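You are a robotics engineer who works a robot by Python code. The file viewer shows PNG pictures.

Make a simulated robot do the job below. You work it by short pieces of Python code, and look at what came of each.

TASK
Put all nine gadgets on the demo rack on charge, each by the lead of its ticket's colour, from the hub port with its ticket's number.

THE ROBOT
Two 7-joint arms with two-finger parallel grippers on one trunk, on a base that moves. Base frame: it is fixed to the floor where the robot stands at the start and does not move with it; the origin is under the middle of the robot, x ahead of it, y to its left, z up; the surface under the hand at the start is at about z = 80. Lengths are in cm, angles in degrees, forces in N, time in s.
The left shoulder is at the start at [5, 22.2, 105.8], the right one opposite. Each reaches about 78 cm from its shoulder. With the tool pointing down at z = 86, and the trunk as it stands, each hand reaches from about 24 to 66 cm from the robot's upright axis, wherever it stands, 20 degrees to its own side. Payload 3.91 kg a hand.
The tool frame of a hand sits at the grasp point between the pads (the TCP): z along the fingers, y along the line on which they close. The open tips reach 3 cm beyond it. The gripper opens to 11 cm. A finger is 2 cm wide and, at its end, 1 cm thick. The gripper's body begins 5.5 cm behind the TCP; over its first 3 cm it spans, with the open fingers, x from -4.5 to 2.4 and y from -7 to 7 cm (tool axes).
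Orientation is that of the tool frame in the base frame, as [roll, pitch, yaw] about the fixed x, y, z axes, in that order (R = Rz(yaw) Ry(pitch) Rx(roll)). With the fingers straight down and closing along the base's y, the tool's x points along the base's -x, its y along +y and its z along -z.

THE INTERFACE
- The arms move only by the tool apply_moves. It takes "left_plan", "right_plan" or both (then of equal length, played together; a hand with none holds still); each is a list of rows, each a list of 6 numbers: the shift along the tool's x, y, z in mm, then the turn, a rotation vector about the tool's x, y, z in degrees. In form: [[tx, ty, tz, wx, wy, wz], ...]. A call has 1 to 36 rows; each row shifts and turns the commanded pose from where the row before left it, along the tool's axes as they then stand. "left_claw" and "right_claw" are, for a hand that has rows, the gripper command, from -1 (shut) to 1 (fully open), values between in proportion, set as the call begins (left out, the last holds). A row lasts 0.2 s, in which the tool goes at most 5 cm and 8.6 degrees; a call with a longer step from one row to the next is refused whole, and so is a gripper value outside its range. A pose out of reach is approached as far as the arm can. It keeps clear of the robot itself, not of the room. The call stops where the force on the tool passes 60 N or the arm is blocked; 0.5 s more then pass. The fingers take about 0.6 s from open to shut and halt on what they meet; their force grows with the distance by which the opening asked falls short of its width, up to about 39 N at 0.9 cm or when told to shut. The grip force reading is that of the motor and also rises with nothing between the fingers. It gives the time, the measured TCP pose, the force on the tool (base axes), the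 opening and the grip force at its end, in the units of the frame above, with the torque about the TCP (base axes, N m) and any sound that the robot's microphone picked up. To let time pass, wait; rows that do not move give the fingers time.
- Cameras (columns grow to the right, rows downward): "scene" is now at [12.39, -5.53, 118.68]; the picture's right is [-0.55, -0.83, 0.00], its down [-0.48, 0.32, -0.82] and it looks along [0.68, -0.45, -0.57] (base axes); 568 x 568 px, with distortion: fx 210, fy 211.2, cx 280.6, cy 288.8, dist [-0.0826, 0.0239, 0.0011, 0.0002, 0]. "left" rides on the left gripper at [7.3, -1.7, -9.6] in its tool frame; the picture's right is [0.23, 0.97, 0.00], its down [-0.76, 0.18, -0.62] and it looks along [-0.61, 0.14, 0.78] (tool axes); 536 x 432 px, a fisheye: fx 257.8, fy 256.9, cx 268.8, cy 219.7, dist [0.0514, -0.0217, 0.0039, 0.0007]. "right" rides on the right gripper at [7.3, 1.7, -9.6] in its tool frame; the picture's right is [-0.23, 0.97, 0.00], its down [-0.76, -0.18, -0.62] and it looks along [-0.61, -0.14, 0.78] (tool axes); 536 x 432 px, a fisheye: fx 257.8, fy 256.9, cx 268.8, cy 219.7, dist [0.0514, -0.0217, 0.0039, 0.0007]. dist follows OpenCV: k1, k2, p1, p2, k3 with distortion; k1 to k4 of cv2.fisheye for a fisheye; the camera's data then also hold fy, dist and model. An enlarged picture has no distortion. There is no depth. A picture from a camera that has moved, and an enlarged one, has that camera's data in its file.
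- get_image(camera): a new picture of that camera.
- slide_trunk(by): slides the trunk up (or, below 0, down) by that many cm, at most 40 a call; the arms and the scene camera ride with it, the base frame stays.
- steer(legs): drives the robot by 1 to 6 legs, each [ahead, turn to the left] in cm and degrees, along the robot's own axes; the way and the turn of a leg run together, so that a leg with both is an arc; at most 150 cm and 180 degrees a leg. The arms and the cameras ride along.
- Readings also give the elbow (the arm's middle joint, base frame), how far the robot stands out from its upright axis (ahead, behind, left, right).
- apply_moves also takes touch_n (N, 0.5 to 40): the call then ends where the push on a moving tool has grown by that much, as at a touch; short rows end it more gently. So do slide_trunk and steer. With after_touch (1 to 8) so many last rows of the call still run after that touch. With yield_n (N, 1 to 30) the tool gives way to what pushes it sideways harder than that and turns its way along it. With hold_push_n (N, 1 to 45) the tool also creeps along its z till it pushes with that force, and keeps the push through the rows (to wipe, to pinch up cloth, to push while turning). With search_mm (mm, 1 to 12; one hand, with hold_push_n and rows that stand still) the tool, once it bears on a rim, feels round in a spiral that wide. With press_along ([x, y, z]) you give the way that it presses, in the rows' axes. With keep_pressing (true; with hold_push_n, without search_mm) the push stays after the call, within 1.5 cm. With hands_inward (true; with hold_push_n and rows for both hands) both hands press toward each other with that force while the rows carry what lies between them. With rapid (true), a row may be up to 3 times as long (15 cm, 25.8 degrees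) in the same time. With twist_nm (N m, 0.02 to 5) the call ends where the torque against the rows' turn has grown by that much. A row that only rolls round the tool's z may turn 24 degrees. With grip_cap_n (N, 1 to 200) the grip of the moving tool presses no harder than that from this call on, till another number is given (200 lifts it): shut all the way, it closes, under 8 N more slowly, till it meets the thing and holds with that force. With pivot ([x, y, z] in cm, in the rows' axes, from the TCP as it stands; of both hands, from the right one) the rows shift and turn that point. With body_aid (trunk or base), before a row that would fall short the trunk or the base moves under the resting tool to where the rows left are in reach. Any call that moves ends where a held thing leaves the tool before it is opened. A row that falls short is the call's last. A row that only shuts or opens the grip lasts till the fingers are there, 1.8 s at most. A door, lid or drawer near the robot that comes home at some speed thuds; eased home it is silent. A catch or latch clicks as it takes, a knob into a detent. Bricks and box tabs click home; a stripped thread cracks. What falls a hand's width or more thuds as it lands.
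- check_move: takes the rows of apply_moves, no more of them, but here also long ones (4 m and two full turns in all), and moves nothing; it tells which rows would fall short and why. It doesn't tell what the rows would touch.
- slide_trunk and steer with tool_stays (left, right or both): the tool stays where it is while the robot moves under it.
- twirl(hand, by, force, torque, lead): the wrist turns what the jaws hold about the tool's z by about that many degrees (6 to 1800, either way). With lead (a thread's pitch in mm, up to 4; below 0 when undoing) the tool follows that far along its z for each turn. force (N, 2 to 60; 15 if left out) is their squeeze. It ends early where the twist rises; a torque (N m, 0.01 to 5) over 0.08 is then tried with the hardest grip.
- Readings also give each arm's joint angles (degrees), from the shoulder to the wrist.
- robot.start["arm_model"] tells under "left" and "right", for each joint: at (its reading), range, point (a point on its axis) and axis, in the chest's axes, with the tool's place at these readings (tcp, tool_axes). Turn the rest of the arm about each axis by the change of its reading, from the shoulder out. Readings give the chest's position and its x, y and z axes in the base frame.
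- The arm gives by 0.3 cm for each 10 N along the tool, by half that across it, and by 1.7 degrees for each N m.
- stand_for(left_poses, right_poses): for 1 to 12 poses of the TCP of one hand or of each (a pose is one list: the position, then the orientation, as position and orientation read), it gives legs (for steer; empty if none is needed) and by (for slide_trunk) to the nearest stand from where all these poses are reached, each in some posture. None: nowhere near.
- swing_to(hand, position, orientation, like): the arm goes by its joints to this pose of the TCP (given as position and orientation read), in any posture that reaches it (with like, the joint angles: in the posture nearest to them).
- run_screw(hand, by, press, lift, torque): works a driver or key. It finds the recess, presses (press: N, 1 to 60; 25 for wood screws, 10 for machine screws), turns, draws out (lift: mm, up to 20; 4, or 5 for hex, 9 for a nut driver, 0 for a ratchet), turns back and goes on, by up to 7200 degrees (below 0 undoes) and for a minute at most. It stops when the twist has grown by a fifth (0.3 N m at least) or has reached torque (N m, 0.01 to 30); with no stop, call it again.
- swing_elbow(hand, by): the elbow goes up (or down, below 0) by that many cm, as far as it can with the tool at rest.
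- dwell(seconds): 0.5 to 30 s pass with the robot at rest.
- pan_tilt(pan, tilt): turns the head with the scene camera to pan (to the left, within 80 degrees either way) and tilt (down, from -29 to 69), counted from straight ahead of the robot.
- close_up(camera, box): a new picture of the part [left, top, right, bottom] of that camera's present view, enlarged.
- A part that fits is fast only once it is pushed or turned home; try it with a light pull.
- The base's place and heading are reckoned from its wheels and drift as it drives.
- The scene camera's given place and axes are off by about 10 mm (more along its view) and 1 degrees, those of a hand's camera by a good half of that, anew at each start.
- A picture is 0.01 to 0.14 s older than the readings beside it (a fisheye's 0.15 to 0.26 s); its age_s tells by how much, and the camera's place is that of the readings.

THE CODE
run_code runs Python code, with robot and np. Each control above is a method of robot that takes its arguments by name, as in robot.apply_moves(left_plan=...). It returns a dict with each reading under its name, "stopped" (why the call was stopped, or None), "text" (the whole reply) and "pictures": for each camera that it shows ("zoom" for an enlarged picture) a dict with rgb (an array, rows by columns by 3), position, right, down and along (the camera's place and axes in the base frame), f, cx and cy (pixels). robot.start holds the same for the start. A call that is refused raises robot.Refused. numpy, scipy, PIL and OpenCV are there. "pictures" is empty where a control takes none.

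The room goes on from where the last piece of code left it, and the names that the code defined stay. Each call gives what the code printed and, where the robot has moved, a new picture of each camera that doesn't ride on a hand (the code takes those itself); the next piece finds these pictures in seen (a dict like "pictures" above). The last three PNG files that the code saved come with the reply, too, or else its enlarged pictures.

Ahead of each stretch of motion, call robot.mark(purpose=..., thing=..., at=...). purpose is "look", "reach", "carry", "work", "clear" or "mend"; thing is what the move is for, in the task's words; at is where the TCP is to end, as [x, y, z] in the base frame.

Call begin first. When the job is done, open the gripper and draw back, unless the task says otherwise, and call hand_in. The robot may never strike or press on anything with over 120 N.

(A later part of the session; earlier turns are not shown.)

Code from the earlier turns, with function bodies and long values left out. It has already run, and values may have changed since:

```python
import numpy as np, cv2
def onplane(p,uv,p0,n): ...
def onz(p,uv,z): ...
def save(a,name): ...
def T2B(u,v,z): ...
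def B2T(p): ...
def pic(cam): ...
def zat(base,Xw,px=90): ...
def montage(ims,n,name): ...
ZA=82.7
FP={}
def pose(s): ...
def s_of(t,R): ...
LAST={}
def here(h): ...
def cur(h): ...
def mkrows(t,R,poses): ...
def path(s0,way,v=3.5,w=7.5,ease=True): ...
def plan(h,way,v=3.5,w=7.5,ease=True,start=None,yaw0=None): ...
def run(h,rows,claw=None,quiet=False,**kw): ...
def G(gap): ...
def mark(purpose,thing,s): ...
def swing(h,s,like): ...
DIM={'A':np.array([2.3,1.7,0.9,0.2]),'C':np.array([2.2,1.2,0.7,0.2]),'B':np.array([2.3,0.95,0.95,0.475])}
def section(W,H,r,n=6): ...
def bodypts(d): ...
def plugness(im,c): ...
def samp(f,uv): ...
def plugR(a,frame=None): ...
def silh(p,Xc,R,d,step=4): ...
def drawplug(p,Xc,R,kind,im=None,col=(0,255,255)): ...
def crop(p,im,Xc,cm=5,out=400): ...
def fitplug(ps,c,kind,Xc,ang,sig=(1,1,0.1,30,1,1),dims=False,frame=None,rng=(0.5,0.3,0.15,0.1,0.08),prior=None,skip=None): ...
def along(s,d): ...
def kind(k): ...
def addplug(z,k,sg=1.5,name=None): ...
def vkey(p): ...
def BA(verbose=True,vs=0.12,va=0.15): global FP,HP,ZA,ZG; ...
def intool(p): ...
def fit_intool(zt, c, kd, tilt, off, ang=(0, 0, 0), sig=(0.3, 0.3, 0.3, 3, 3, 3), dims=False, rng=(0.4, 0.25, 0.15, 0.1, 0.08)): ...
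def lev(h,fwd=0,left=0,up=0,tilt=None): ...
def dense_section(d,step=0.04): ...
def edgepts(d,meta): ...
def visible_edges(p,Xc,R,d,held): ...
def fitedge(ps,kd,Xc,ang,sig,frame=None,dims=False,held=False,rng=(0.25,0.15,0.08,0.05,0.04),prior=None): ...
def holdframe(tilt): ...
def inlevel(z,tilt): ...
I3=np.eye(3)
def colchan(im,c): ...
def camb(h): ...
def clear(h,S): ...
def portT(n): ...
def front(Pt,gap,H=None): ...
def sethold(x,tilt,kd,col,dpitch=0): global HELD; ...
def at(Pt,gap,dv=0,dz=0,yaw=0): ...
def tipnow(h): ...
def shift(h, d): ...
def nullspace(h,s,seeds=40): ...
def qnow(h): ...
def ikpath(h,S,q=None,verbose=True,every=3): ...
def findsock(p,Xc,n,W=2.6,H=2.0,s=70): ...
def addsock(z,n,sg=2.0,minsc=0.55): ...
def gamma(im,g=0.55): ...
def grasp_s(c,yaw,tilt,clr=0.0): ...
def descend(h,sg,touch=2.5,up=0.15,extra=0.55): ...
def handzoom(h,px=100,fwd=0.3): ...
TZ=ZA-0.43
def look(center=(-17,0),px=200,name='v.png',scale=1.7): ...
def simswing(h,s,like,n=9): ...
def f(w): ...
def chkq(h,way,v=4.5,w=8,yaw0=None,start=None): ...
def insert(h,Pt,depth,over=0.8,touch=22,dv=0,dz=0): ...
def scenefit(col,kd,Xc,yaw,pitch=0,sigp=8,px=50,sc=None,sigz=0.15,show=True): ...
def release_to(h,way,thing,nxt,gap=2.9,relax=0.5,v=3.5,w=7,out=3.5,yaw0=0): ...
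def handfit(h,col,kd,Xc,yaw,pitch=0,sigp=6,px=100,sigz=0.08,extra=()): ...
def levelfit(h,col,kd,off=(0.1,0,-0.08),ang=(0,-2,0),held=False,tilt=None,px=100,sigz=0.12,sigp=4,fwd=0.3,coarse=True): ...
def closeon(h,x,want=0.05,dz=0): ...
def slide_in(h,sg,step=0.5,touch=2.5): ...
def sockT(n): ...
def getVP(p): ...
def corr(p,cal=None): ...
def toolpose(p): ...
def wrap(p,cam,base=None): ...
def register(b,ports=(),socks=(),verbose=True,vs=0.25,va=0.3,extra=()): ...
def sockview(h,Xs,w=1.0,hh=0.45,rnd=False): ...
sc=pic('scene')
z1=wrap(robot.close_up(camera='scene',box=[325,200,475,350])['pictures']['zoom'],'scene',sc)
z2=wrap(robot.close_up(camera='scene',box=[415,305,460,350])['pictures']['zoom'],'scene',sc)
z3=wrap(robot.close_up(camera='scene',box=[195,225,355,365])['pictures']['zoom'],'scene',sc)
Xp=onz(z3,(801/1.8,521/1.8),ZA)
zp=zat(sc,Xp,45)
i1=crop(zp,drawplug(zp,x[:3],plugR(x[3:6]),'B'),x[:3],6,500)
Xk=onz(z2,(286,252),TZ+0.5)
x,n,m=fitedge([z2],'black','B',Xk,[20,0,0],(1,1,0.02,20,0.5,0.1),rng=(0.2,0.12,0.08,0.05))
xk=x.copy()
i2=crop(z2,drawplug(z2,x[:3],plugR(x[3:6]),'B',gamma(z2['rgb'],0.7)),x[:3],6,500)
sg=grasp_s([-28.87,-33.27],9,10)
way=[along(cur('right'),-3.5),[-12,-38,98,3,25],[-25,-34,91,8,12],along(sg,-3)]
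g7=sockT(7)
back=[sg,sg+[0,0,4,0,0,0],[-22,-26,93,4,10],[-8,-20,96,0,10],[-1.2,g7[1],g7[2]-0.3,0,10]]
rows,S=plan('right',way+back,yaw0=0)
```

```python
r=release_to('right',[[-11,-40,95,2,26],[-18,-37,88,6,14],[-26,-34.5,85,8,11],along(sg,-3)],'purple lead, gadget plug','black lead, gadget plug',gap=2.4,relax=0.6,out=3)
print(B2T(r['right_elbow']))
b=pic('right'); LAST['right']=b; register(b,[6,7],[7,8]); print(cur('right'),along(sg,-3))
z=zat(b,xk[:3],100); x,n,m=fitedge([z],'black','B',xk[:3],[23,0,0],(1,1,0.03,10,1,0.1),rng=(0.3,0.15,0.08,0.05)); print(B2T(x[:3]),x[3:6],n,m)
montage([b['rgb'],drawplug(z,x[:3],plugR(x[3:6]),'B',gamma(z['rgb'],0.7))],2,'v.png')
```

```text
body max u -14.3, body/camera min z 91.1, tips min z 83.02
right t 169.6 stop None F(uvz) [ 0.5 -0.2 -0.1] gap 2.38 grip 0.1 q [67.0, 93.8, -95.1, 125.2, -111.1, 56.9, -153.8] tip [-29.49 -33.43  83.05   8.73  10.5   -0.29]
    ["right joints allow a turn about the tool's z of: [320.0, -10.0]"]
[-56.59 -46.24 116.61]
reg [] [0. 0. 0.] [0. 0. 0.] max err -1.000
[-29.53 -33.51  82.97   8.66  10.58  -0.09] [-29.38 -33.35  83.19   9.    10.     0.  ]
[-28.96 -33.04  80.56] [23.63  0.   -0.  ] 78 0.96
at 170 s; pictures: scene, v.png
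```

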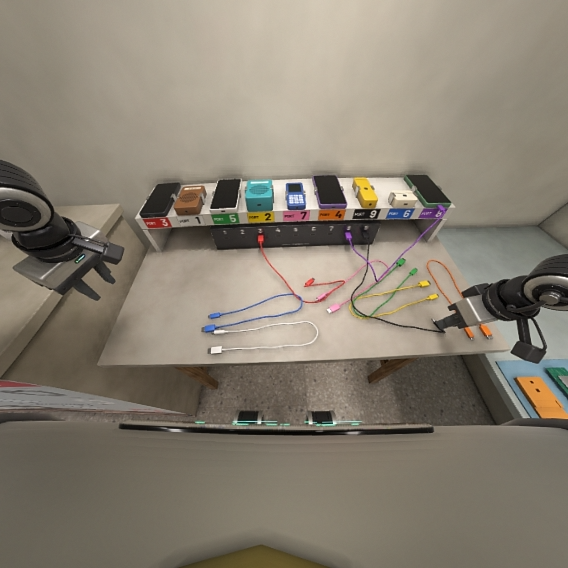

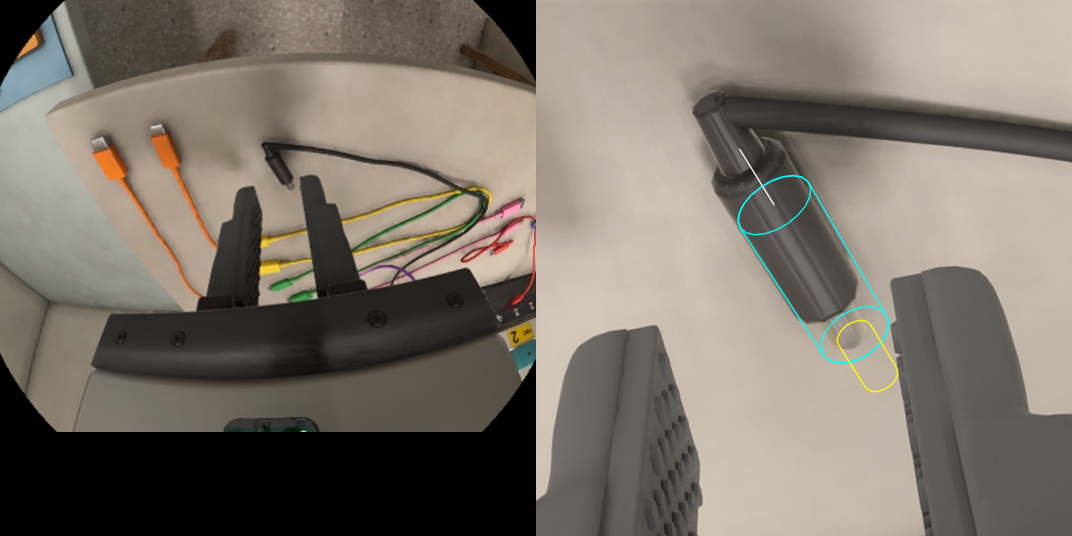

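```python
X0=onz(z,(251,236),TZ+0.49); x,n,m=fitedge([z],'black','B',X0,[23,0,0],(1,1,0.03,10,1,0.1),rng=(0.15,0.1,0.06,0.04)); print(B2T(X0),B2T(x[:3]),x[3:6],n,m)
im0=drawplug(z,x[:3],plugR(x[3:6]),'B',gamma(z['rgb'],0.7))
c=B2T(x[:3]); sg=grasp_s(c[:2]+[0.1,0],9,10)
r=descend('right',sg,extra=0.7)
x,tl,im=levelfit('right','black','B',off=(0.0,0,0.2),ang=(14,0,0),sigp=2,px=100); save(np.hstack([im0,im]),'v.png')
```

```text
[-29.57 -33.38  80.56] [-29.66 -33.44  80.55] [21.34 -0.38  0.  ] 110 1.01
right t 172.6 stop None F(uvz) [ 0.3 -0.3 -0.5] gap 2.38 grip 0.1 q [64.4, 90.6, -96.7, 122.0, -113.2, 54.3, -152.8] tip [-29.46 -33.35  80.55   9.07   9.6   -0.1 ]
    ["right joints allow a turn about the tool's z of: [320.0, -10.0]", 'a touch in row 10; it went on from row 15']
level fit [-0.17  0.06  0.37 15.49 -0.37  0.1 ] 85 1.43 tilt 9.5
at 173 s; pictures: scene, v.png
```

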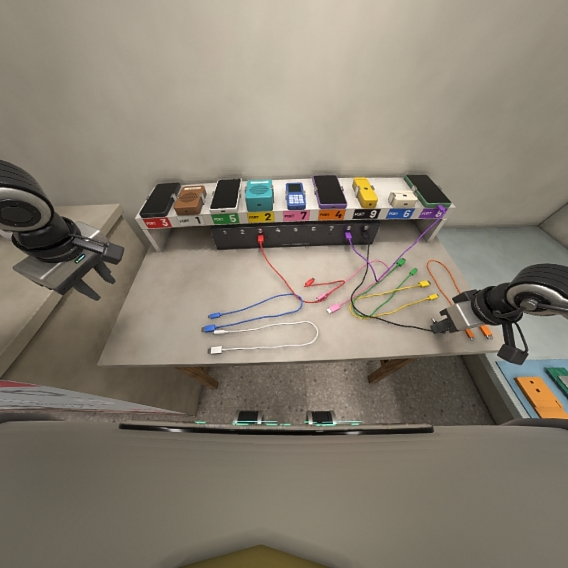

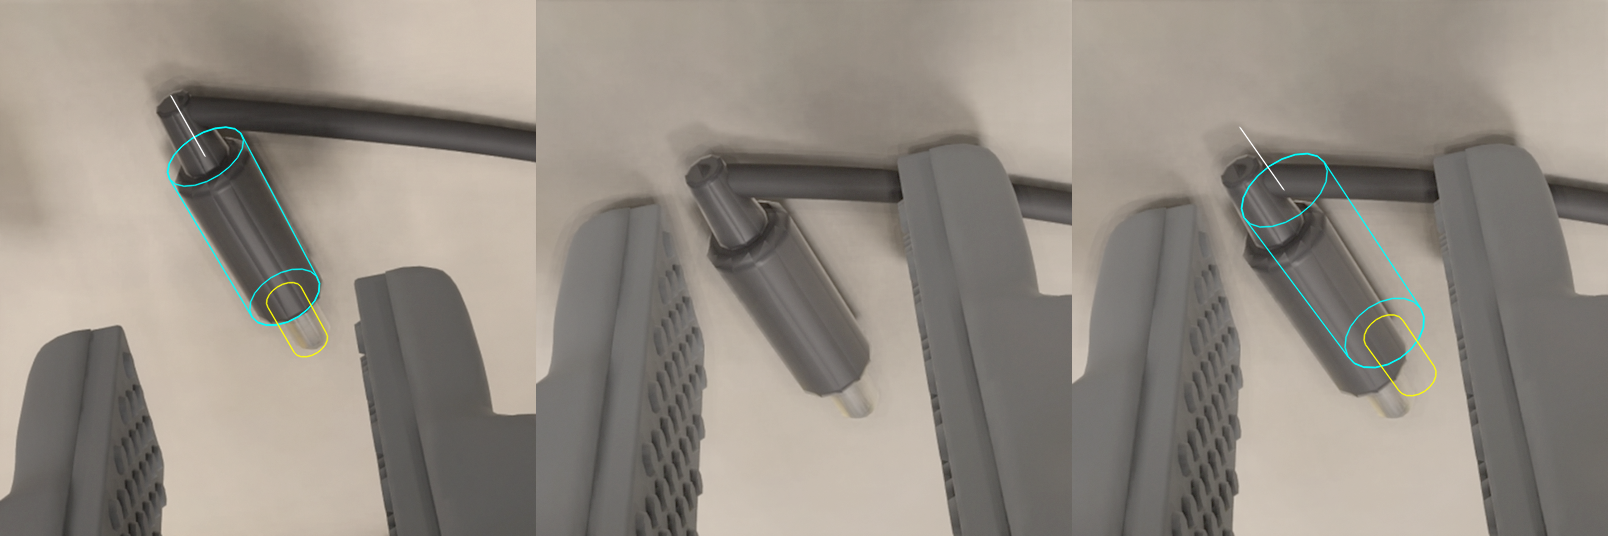

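```python
z,s=handzoom('right',100,0.3); q=inlevel(z,s[4]); print(s)
for zc in(-0.1,0.1,0.3): print(zc,'centre',onplane(q,(258,305),[0,0,zc],[0,0,1]),'joint',onplane(q,(172,175),[0,0,zc],[0,0,1]),'cable',onplane(q,(360,186),[0,0,zc-0.35],[0,0,1]),onplane(q,(530,207),[0,0,zc-0.35],[0,0,1]))
X0=onplane(q,(258,303),[0,0,0.1],[0,0,1])
x,n,m=fitedge([q],'black','B',X0,[14,-5,0],(0.5,0.5,0.15,10,6,0.1),I3,rng=(0.12,0.08,0.05,0.04)); print(x,n,m)
sc=pic('scene'); zs=zat(sc,T2B(-29,-33,80.6),40)
montage([drawplug(q,x[:3],plugR(x[3:6],I3),'B',gamma(z['rgb'],0.6)),gamma(zs['rgb'],0.7)],2,'v.png')
```

```text
[-29.34 -33.22  80.37   8.91   9.5    0.14]
-0.1 centre [ 0.87 -0.18 -0.1 ] joint [-1.23 -0.68 -0.1 ] cable [-0.29  1.2  -0.45] [ 0.48  3.   -0.45]
0.1 centre [ 0.67 -0.15  0.1 ] joint [-1.38 -0.65  0.1 ] cable [-0.46  1.2  -0.25] [ 0.3   2.97 -0.25]
0.3 centre [ 0.48 -0.13  0.3 ] joint [-1.54 -0.61  0.3 ] cable [-0.63  1.21 -0.05] [ 0.12  2.94 -0.05]
[ 0.89 -0.18 -0.2  13.12 -2.13  0.    2.4   0.98  0.98  0.49] 151 0.65
at 173 s; pictures: v.png
```

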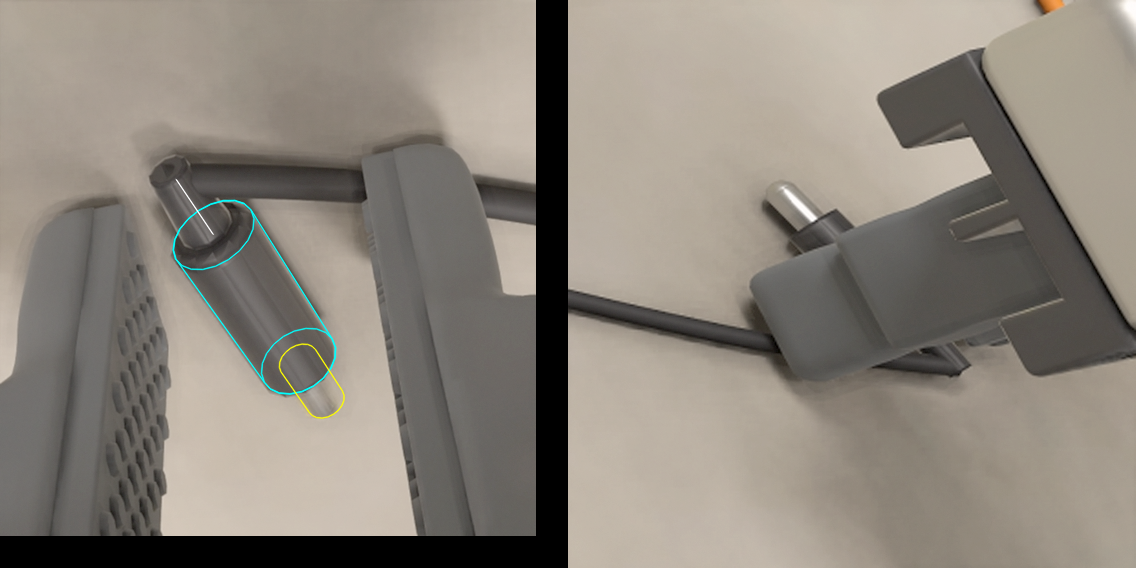

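```python
mark('mend','black lead, gadget plug',[-28.5,-33.4,80.3,9,10])
tl=s[4]
rows=[lev('right',0.5,-0.2,0.05,tl),lev('right',0.45,-0.15,-0.05,tl)]+[lev('right',0,0,-0.12,tl)]*7+[lev('right',0,0,0.13,tl)]
r=run('right',rows,touch_n=2.5,after_touch=1)
x,tl,im=levelfit('right','black','B',off=(-0.08,0.17,0.2),ang=(13,-2,0),sigp=2,px=100); save(im,'v.png')
```

```text
right t 174.6 stop None F(uvz) [0.5 0.4 0.6] gap 2.35 grip 0.2 q [64.7, 89.2, -95.9, 120.2, -112.0, 54.9, -153.7] tip [-28.43 -33.5   80.55   9.07   9.6   -0.1 ]
    ["right joints allow a turn about the tool's z of: [320.0, -10.0]", 'a touch in row 5; it went on from row 10']
level fit [-0.03  0.16  0.14 14.48 -2.37 -0.15] 115 2.11 tilt 9.5
at 175 s; pictures: scene, v.png
```

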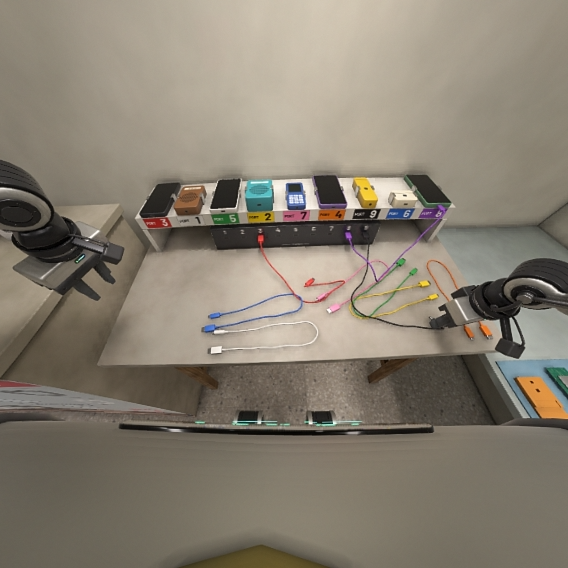

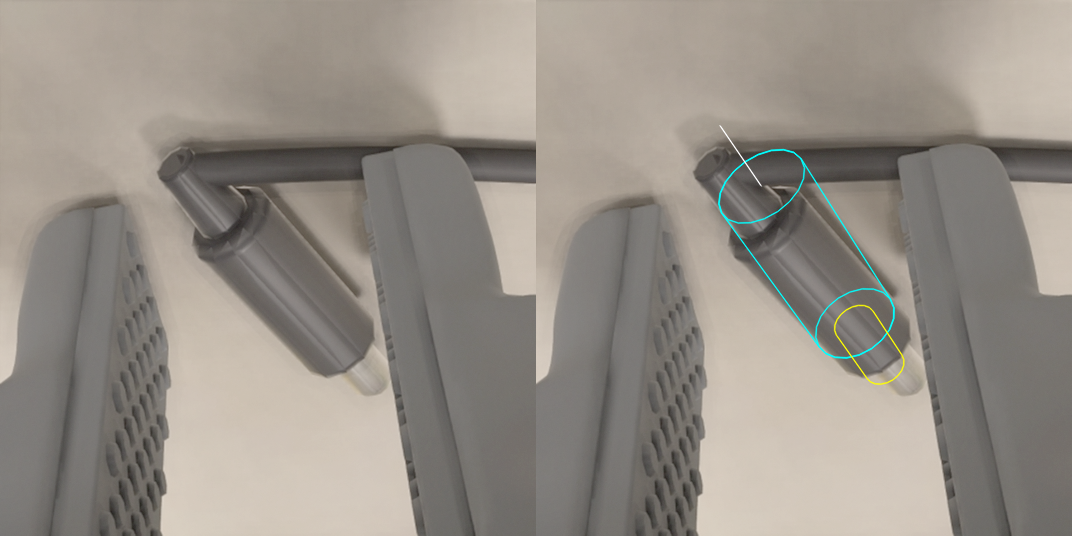

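```python
rows=[lev('right',0,0,0.4,tl),lev('right',0.4,0,0.05,tl),lev('right',0.4,0,-0.05,tl),lev('right',0,0,-0.25,tl)]+[lev('right',0,0,-0.12,tl)]*8+[lev('right',0,0,0.13,tl)]
r=run('right',rows,touch_n=2.5,after_touch=1)
x,tl,im=levelfit('right','black','B',off=(-0.15,0.1,0.2),ang=(21,-2,0),sigp=2,px=100); save(im,'v.png')
```

```text
right t 178.0 stop None F(uvz) [-0.9 -0.1 -0.4] gap 2.39 grip 0.1 q [64.3, 87.5, -95.4, 118.8, -111.9, 55.1, -153.5] tip [-27.66 -33.32  80.24   9.07   9.6   -0.1 ]
    ["right joints allow a turn about the tool's z of: [320.0, -10.0]", 'a touch in row 12; it went on from row 13']
level fit [-0.07  0.15  0.1  21.29 -3.11  0.14] 146 0.55 tilt 9.5
at 178 s; pictures: scene, v.png
```

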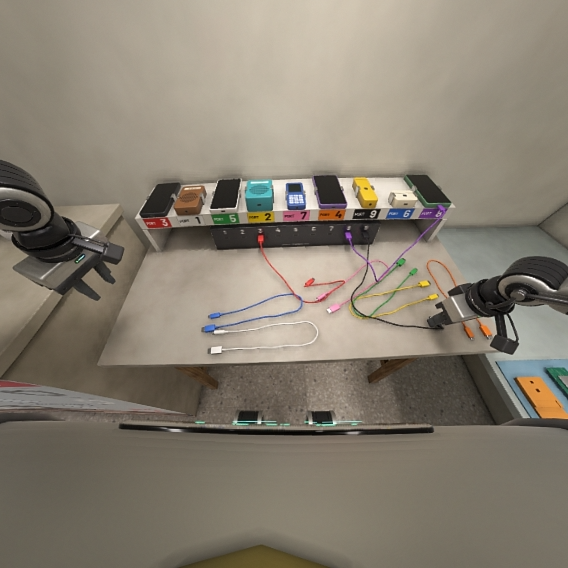

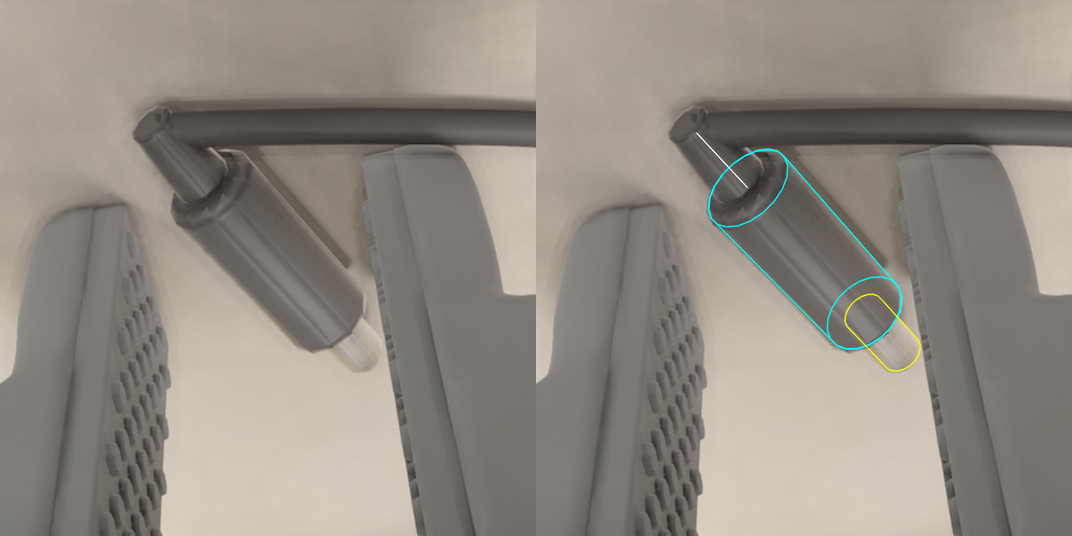

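```python
mark('reach','black lead, gadget plug',cur('right'))
r=run('right',[[0]*6]*3,claw=-1)
x,tl,im=levelfit('right','black','B',off=(-0.05,0,0.15),ang=(0,-2,0),sigp=2,px=80,held=True); save(im,'v.png'); xK=x.copy(); tlK=tl
```

```text
right t 179.0 stop None F(uvz) [-0.1  0.4  0. ] gap 0.85 grip 39.0 q [64.4, 87.5, -95.4, 118.8, -111.9, 55.1, -153.5] tip [-27.65 -33.31  80.25   9.07   9.6   -0.1 ]
    ["right joints allow a turn about the tool's z of: [320.0, -10.0]"]
level fit [ 0.16  0.    0.18 -0.01 -3.46 -0.09] 28 1.75 tilt 9.5
at 179 s; pictures: scene, v.png
```

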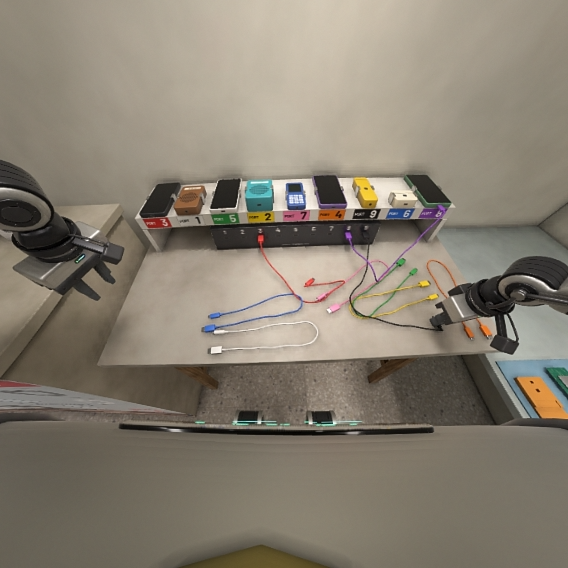

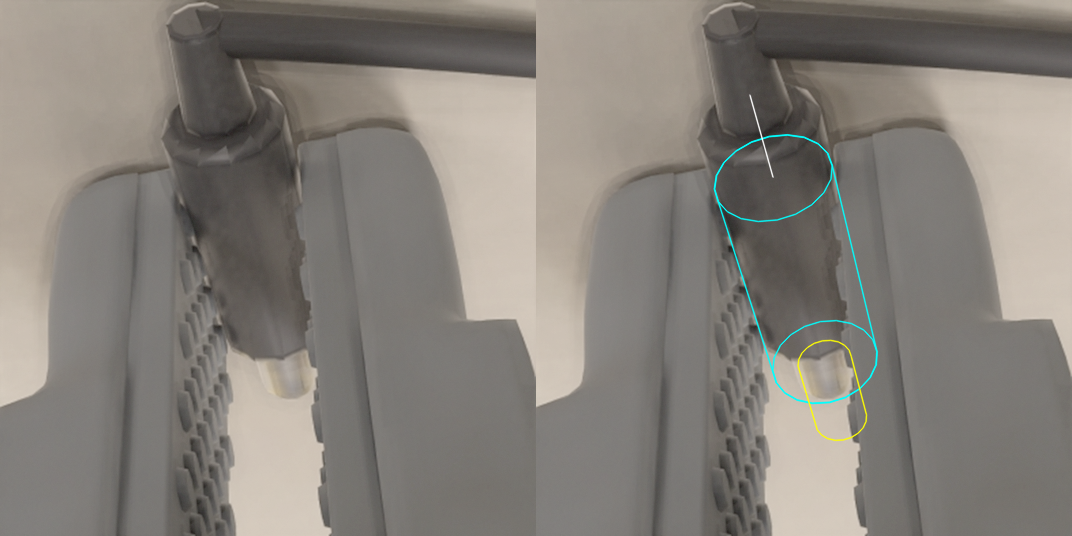

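```python
x,tl,im=levelfit('right','black','B',off=(-0.5,0,0.17),ang=(0,-2,0),sigp=2,px=80,held=True,sigz=0.05)
mark('mend','black lead, gadget plug',cur('right'))
d=x[0]-0.12; print(d)
r=run('right',[[0]*6,lev('right',d/2,0,0,tl),lev('right',d/2,0,0,tl)],claw=G(1.5))
x1,tl,im1=levelfit('right','black','B',off=(0.12,0,0.17),ang=(0,-2,0),sigp=2,px=80,sigz=0.05)
save(np.vstack([im,im1]),'v.png')
```

```text
level fit [-0.47 -0.03  0.16  1.25 -0.74  0.08] 53 0.9 tilt 9.5
-0.5930240505920024
right t 180.6 stop None F(uvz) [ 0.1  0.2 -0.3] gap 1.47 grip 0.0 q [63.9, 88.4, -95.6, 119.6, -112.4, 54.6, -153.4] tip [-28.32 -33.48  80.28   9.07   9.6   -0.1 ]
    ["right joints allow a turn about the tool's z of: [320.0, -10.0]"]
level fit [ 0.13  0.01  0.15 -0.22 -3.28 -1.06] 137 0.99 tilt 9.6
at 181 s; pictures: scene, v.png
```

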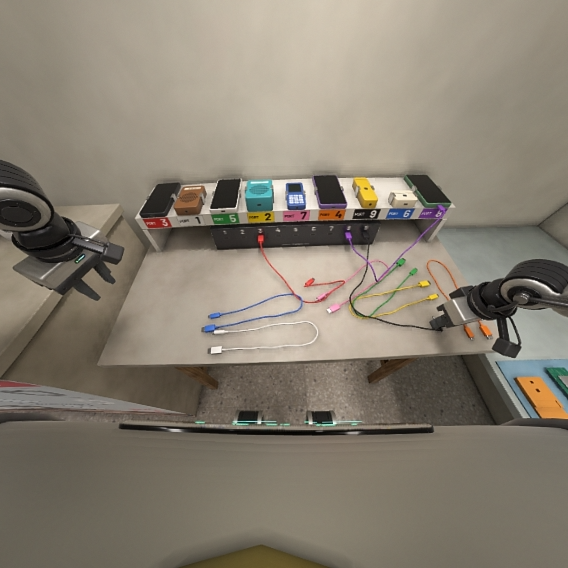

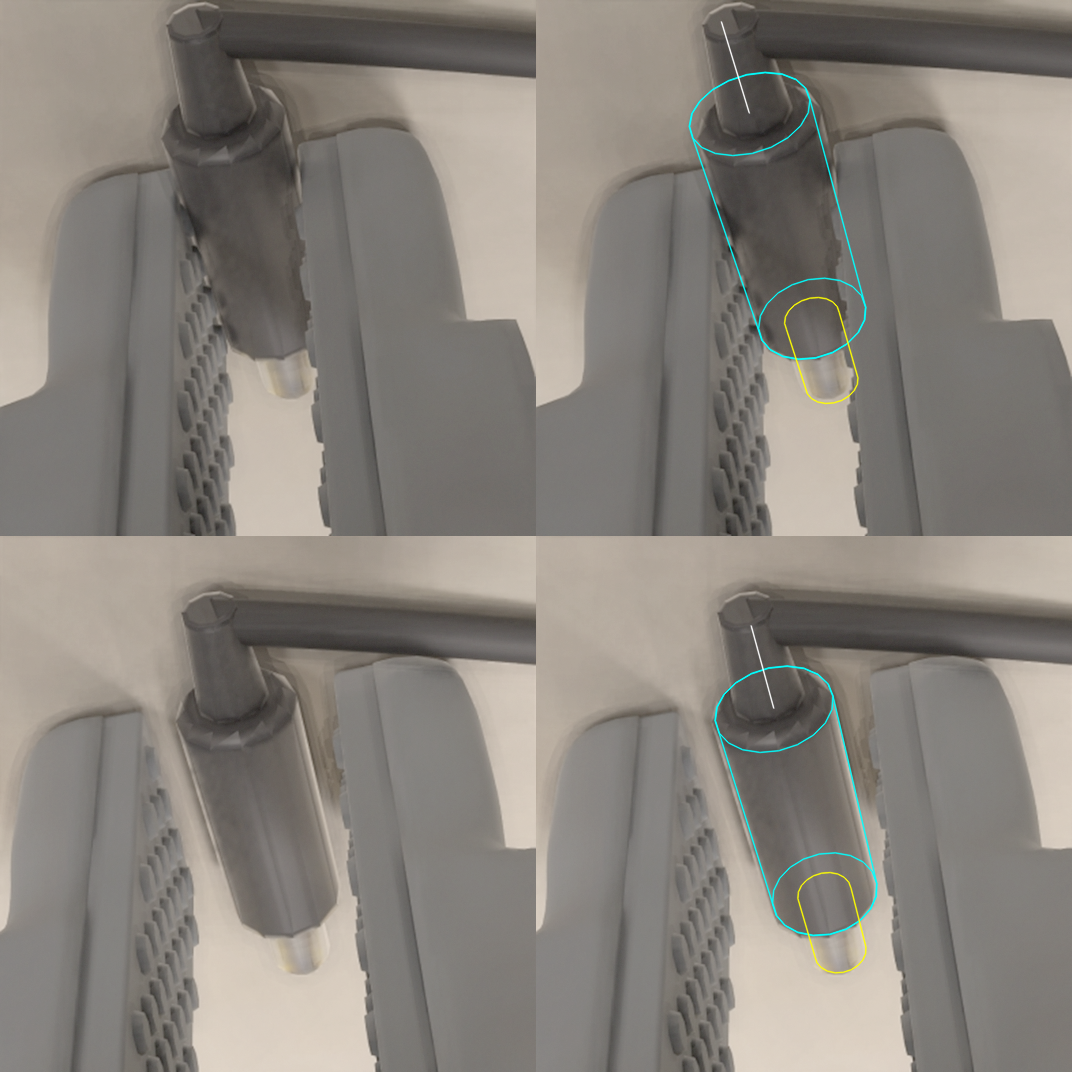

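```python
r=run('right',[[0]*6]*2,claw=-1)
x,tl,im=levelfit('right','black','B',off=(0.13,0,0.15),ang=(0,-3,0),sigp=1.5,px=80,held=True,sigz=0.05); xK=x.copy()
x[3]=0;x[5]=0;x[1]=0;x[4]=-0.5; sethold(x,tl,'B','black'); tlK=tl; Pt=sockT(7); s1=at(Pt,0.7); print(s1)
s0=cur('right')
way=[s0+[0.5,0.5,3,0,0,0],[-22,-26,91,4,10],[-10,-20,95.5,0,10],s1]
rows,S=plan('right',way,3,6); c=robot.check_move(right_plan=rows)['text']; print(len(rows),c); clear('right',S)
mark('carry','black lead, gadget plug to the gadget with the black ticket',at(Pt,-0.9))
if 'every row' in c and abs(xK[0]-0.13)<0.2 and r['right_finger_gap']>0.7:
    r=run('right',rows)
    b=pic('right'); LAST['right']=b; ims=register(b,[6,7],[6,8]); print(cur('right'),s1)
    x,tl,im=levelfit('right','black','B',off=xK[:3],ang=(0,-3,0),sigp=1.5,px=90,held=True,sigz=0.05,tilt=tlK,fwd=1.0)
    montage([b['rgb'],im[:,536:],sockview('right',FP['g7'],0.76,rnd=True)],3,'v.png')
else: save(im,'v.png')
```

```text
right t 181.4 stop None F(uvz) [-0.1  0.5  1.2] gap 0.86 grip 39.5 q [63.9, 88.4, -95.5, 119.6, -112.3, 54.6, -153.4] tip [-28.3  -33.5   80.31   9.07   9.6   -0.1 ]
    ["right joints allow a turn about the tool's z of: [320.0, -10.0]"]
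level fit [ 0.21 -0.01  0.12 -0.88 -2.91  0.03] 53 0.83 tilt 9.6
[ -3.03 -19.58  94.68  -0.    10.14   0.  ]
14 every row is in reach
body max u -20.0, body/camera min z 89.6, tips min z 81.51
right t 184.7 stop None F(uvz) [-0.4  0.2 -0.5] gap 0.86 grip 38.5 q [83.4, 38.6, -81.9, 76.6, -102.1, 84.3, -144.8] tip [ -3.11 -19.64  94.66   0.17  10.4   -0.1 ]
    ["right joints allow a turn about the tool's z of: [320.0, -20.0]"]
reg ['p6', 'p7', 'g6', 'g8'] [-0.14  0.09  0.07] [-0.13  0.13  0.46] max err 0.013
[ -3.21 -19.51  94.59   0.51  10.16  -0.3 ] [ -3.03 -19.58  94.68  -0.    10.14   0.  ]
level fit [ 0.19 -0.02  0.12 -0.41 -2.67  0.13] 53 0.51 tilt 9.6
at 185 s; pictures: scene, v.png
```

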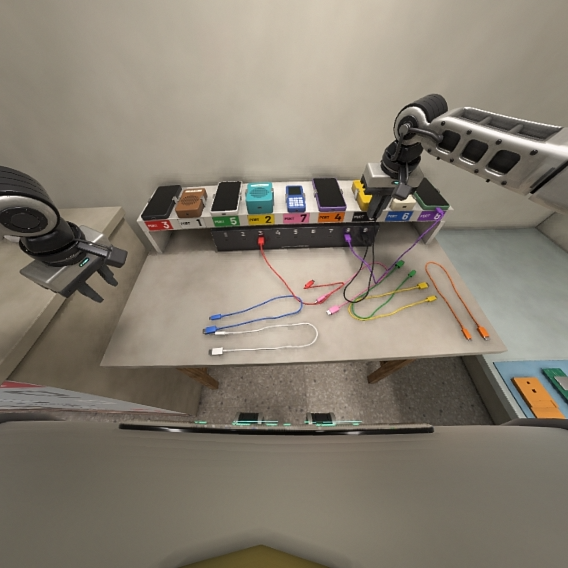

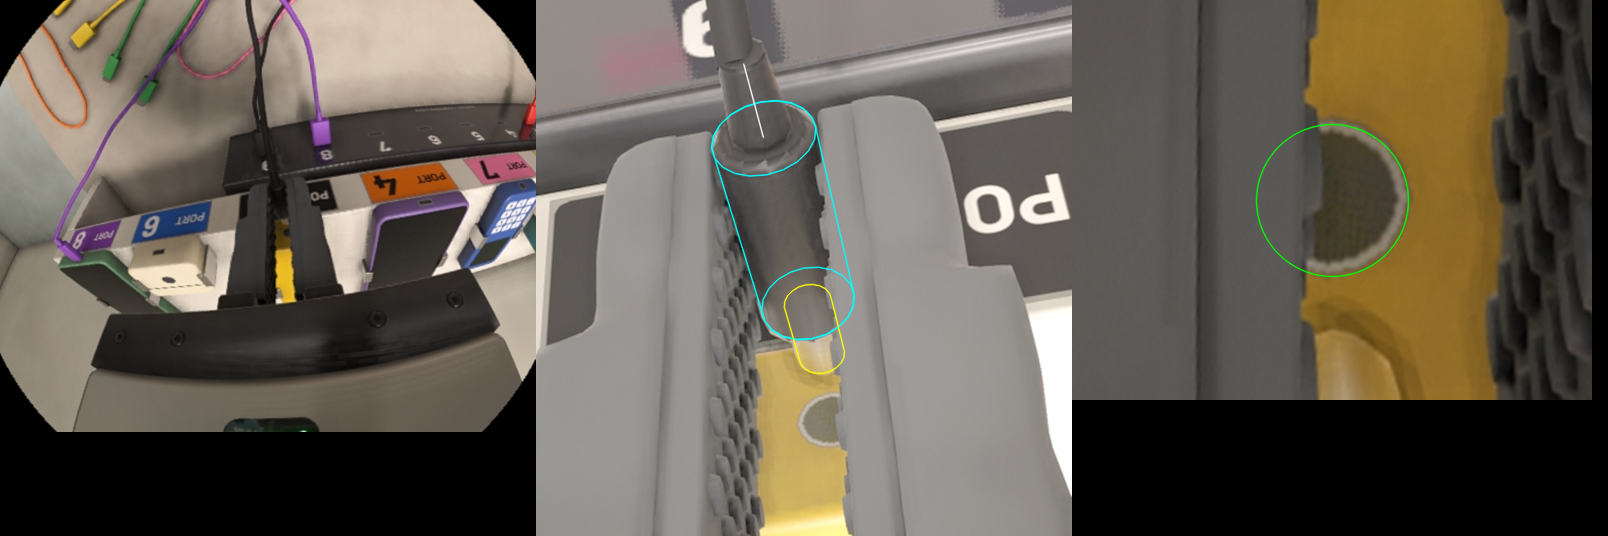

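```python
x=np.array([0.19,-0.015,0.13,0,-0.8,0]); sethold(x,tlK,'B','black'); print(tipnow('right')-Pt)
mark('work','black lead, gadget plug into its gadget',at(Pt,-0.9))
r=insert('right',Pt,0.9,over=0.65,touch=20)
b=pic('right'); LAST['right']=b; register(b,[6,7],[6,8]); print(tipnow('right')-Pt,cur('right'))
x,tl,im=levelfit('right','black','B',off=xK[:3],ang=(0,-3,0),sigp=1.5,px=90,held=True,sigz=0.05,tilt=tlK,fwd=1.0); save(im,'v.png')
```

```text
[-0.91  0.07 -0.09]
right t 187.4 stop None F(uvz) [-11.    1.1  -2.5] gap 0.86 grip 38.9 q [83.9, 34.3, -81.8, 67.7, -101.3, 84.2, -148.8] tip [ -1.11 -19.59  94.63  -0.31   9.6    0.  ]
    ["right joints allow a turn about the tool's z of: [340.0, -20.0]", 'heard: snap']
   torque [0.14, 0.25, 0.03] tip-port (unregistered) [ 1.11  0.05 -0.16]
reg ['p6', 'p7', 'g6', 'g8'] [-0.17  0.08  0.03] [-0.3  -0.05  0.24] max err 0.022
[ 1.12 -0.01 -0.15] [ -1.18 -19.57  94.54  -0.06   9.72  -0.03]
level fit [ 0.18 -0.02  0.14 -0.48 -3.02  0.17] 52 0.53 tilt 9.6
at 187 s; pictures: scene, v.png
```

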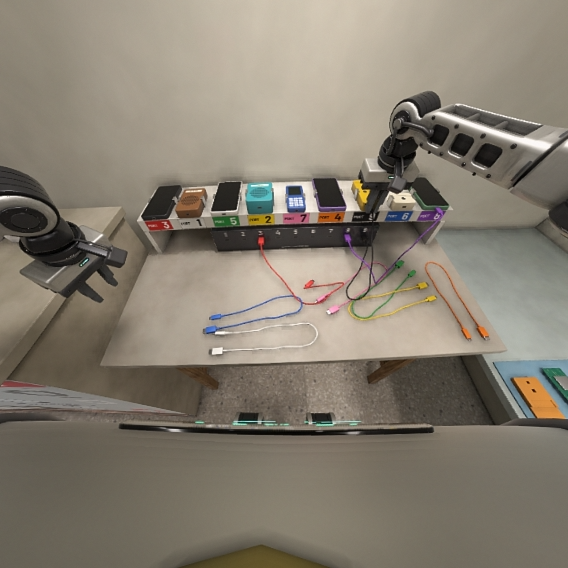

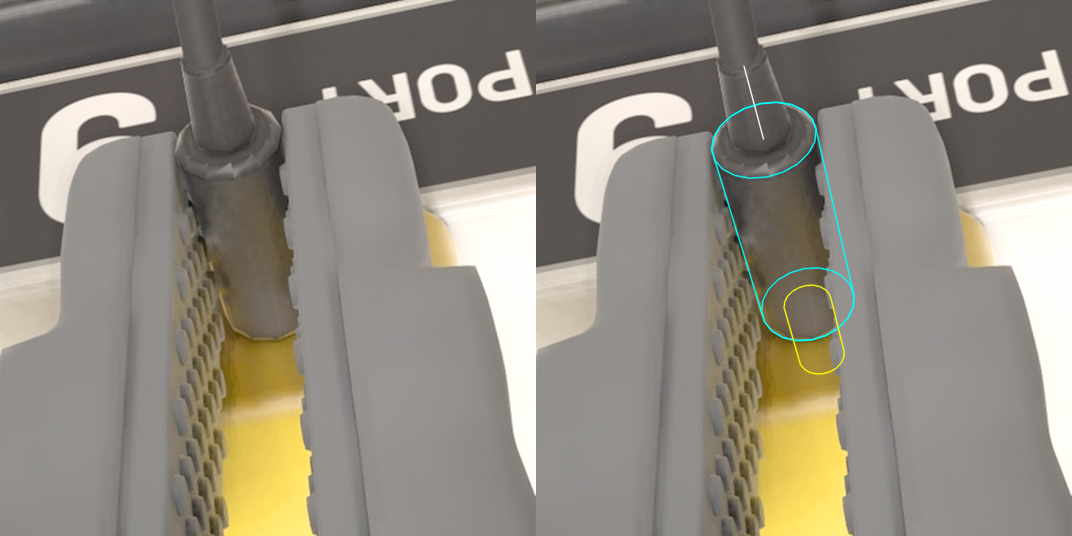

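```python
r=release_to('right',[[-12,-24,103,0,15]],'black lead, gadget plug','black lead, gadget plug',gap=2.6,relax=0.5,out=3) if False else None
s0=cur('right'); mark('clear','black lead, gadget plug',[-12,-24,103,0,15])
run('right',[shift('right',[-0.25,0,0])]*2,quiet=True)
t,R=here('right'); s0=s_of(t,R); S=path(s0,[along(s0,-2.5)+[-0.7,0,0,0,0,0],[-12,-24,103,0,15]],3,7)
r=run('right',[[0]*6]+mkrows(t,R,[pose(s) for s in S]),claw=G(2.8))
sc=pic('scene'); zsR=zat(sc,T2B(-15.5,-7,81),62); save(cv2.resize(zsR['rgb'],None,fx=1.8,fy=1.8,interpolation=cv2.INTER_CUBIC),'v.png')
```

```text
right t 190.4 stop None F(uvz) [-0.5  0.4  0.5] gap 2.78 grip 0.1 q [89.0, 59.5, -76.0, 104.5, -97.3, 91.5, -138.2] tip [-12.01 -24.04 103.06   0.04  15.3    0.19]
    ["right joints allow a turn about the tool's z of: [310.0, -30.0]"]
at 190 s; pictures: scene, v.png
```

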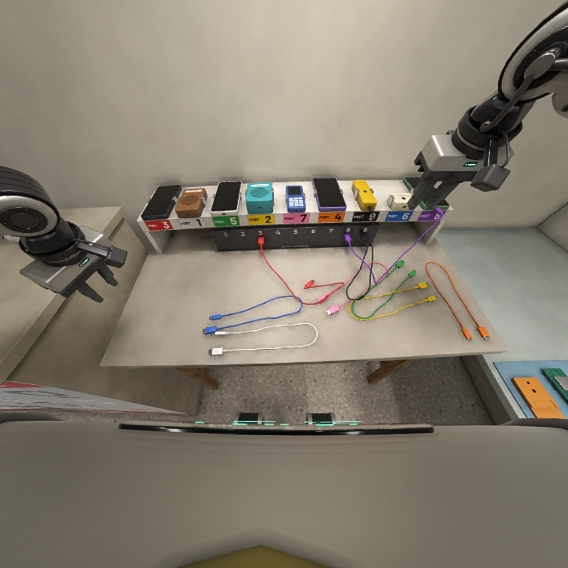

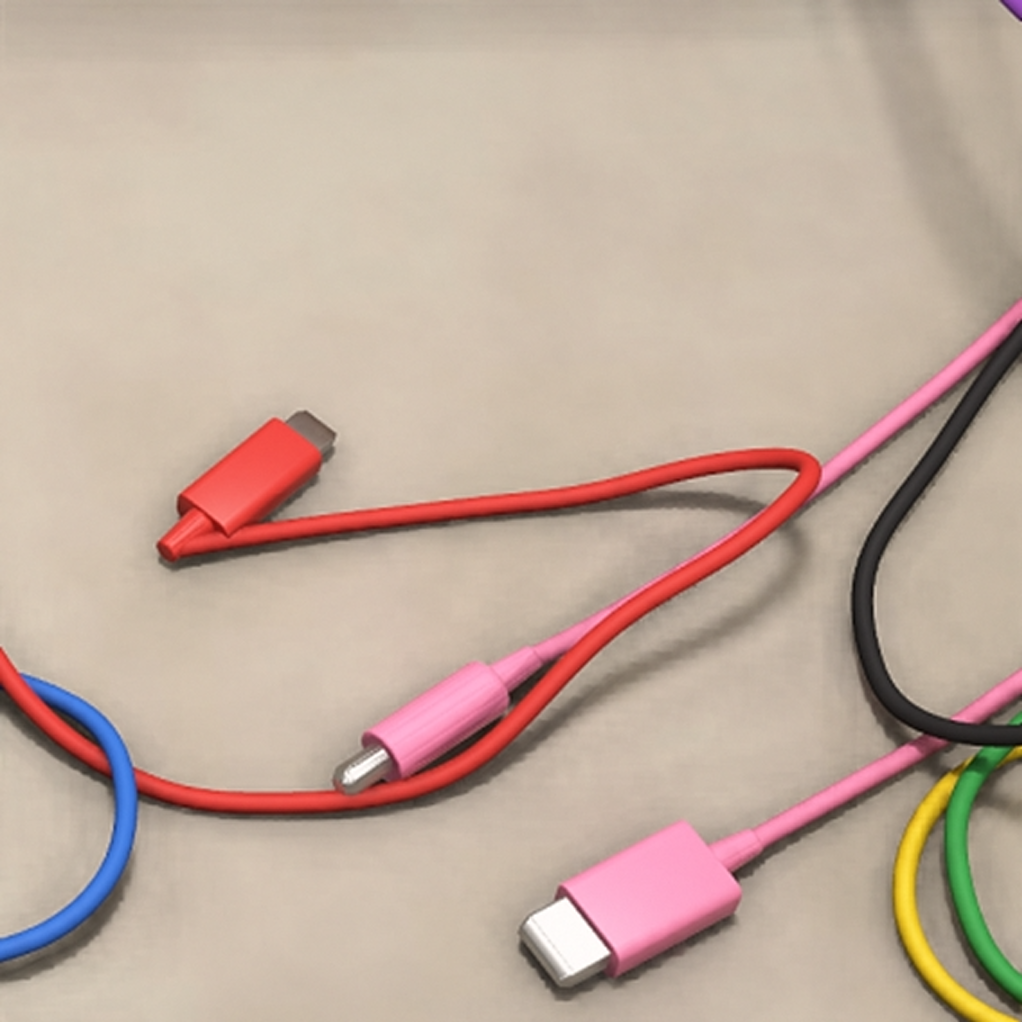

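```python
xr,im=scenefit('red','C',onz(zsR,(252/1.8,472/1.8),80.55),-46,-5,sigp=6,sc=sc,sigz=0.05); save(im,'v2.png'); zsR1=zat(sc,xr[:3],50)
c=B2T(xr[:3]); yw=xr[3]; d=np.array([np.cos(np.radians(yw)),np.sin(np.radians(yw))])
sg=grasp_s(c[:2]+1.6*d,yw,10)
way=[[-20,20,94,15,12],[-15,0,89,-38,10],along(sg,-3)]
rows,S=plan('left',way,3.8,7.5); ck=robot.check_move(left_plan=rows)['text']; print(len(rows),ck); clear('left',S); ikpath('left',S,every=5)
mark('reach','red lead, gadget plug',sg)
if 'every row' in ck:
    r=run('left',rows,claw=G(1.9))
    b=pic('left'); LAST['left']=b; register(b,[4,5,6,7]); print(cur('left'),along(sg,-3))
    x,im=handfit('left','red','C',xr[:3],yw,-5,sigz=0.2,extra=[zsR1],px=130)
    montage([b['rgb'],im],2,'v.png')
```

```text
red C [-14.36  -2.94  80.55] [-48.19  -0.04   1.42] 159 0.44
18 every row is in reach
body max u -6.5, body/camera min z 91.1, tips min z 83.02
  [-24.  40.  94.  66.  15.] [ 78.  80. -83. 129.  73. -95. 117.] e0.0 elb [-45.  56. 116.] wr [-26.  35. 115.]
  [-21.  26.  94.  31.  13.] [ 87.  57. -92. 129.  74. -91. 106.] e0.0 elb [-35.  51. 117.] wr [-25.  24. 115.]
  [-18.  12.  93.  -6.  11.] [ 91.  32. -97. 115.  77. -82.  81.] e0.0 elb [-27.  41. 118.] wr [-22.  12. 115.]
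  [-15.  -1.  88. -42.  10.] [ 81.   8. -95.  85.  75. -75.  39.] e0.0 elb [-24.  29. 113.] wr [-17.   1. 109.]
  [-14.  -4.  83. -48.  10.] [ 74.   3. -93.  75.  71. -73.  28.] e0.0 elb [-25.  26. 109.] wr [-16.  -1. 105.]
left t 194.4 stop None F(uvz) [ 1.  -0.3 -0.1] gap 1.85 grip 0.0 q [73.9, 2.7, -92.8, 74.1, 70.8, -73.5, 27.7] tip [-13.44  -3.65  83.39 -48.21   9.8   -0.  ]
    ["left joints allow a turn about the tool's z of: [200.0, -180.0]"]
reg ['p4', 'p5'] [0.07 0.22 0.27] [ 0.01 -0.15  0.1 ] max err 0.002
[-13.45  -3.47  83.59 -48.14   9.81   0.15] [-13.64  -3.75  83.19 -48.19  10.     0.  ]
red C [-14.23  -2.95  80.33] [-49.     0.41   2.35] 312 0.67
at 194 s; pictures: scene, v2.png, v.png
```

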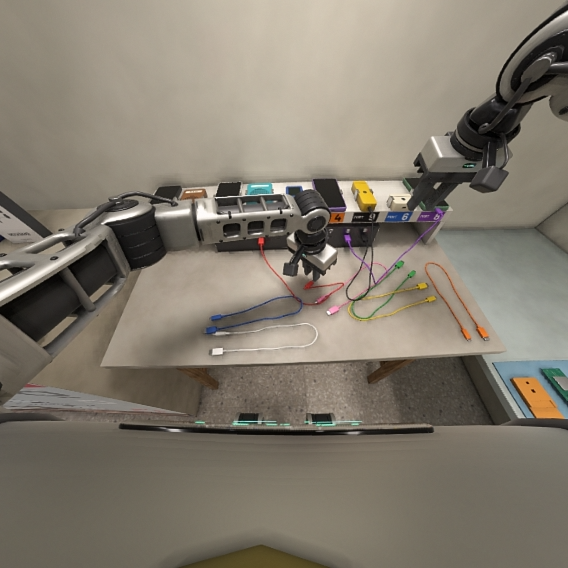

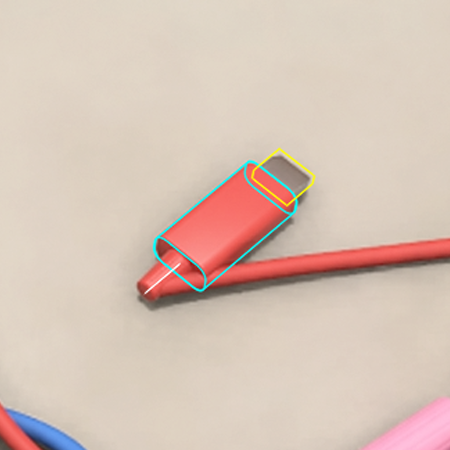

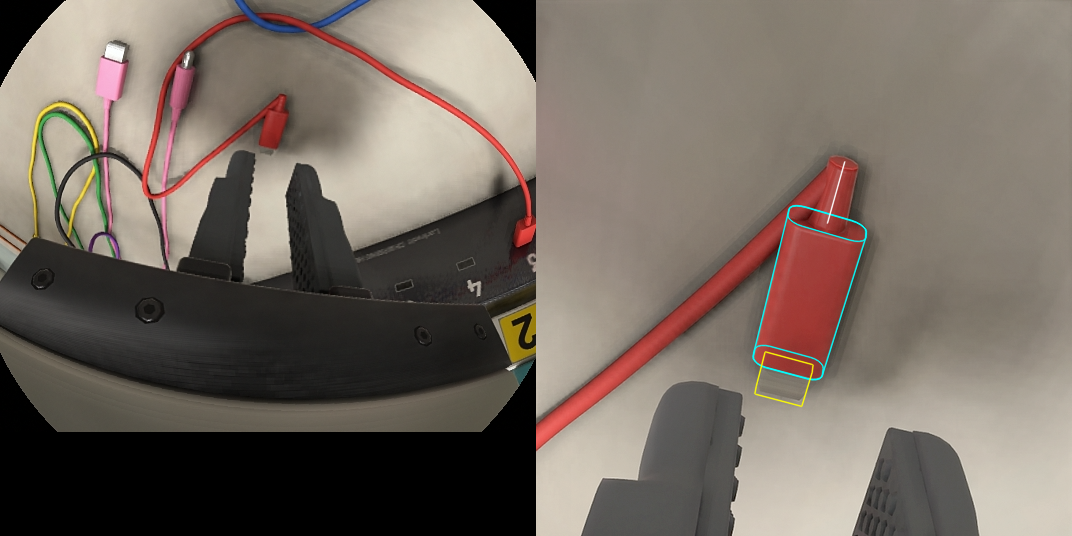

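```python
z=zat(b,xr[:3],130); Rp=plugR([x[3],0,0]); J=x[:3]-2.1*Rp[:,0]
for uv in[(240,220),(120,335),(0,440)]: print((onz(z,uv,TZ+0.2)-J)@Rp)
Jt=B2T(J); y0=x[3]
def about(th,xc,lat=0,dz=0):
    a=np.radians(y0+th); p=Jt[:2]+xc*np.array([np.cos(a),np.sin(a)])+lat*np.array([-np.sin(a),np.cos(a)]); s=grasp_s(p,y0+th,10); s[2]+=dz; return s
sg=about(0,3.85,0.1); print(sg,cur('left'))
r=descend('left',sg,extra=0.6)
x1,tl,im=levelfit('left','red','C',off=(-1.75,-0.1,0.05),ang=(0,0,0),sigp=1.5,px=130,fwd=-1,coarse=False); save(im,'v.png')
```

```text
[ 1.08 -0.74 -0.06]
[ 3.45 -2.23 -0.06]
[ 6.18 -4.1  -0.06]
[-13.01  -4.21  80.24 -49.    10.     0.  ] [-13.45  -3.47  83.59 -48.14   9.81   0.15]
left t 197.0 stop None F(uvz) [-0.   0.3  0.9] gap 1.85 grip 0.0 q [70.9, 0.3, -93.8, 68.7, 69.3, -70.7, 24.7] tip [-13.2   -4.36  80.62 -49.15  10.    -0.2 ]
    ["left joints allow a turn about the tool's z of: [200.0, -180.0]", 'a touch in row 8; it went on from row 15']
level fit [-1.75  0.07 -0.1   0.5  -0.31  0.23] 146 0.22 tilt 9.8
at 197 s; pictures: scene, v.png
```

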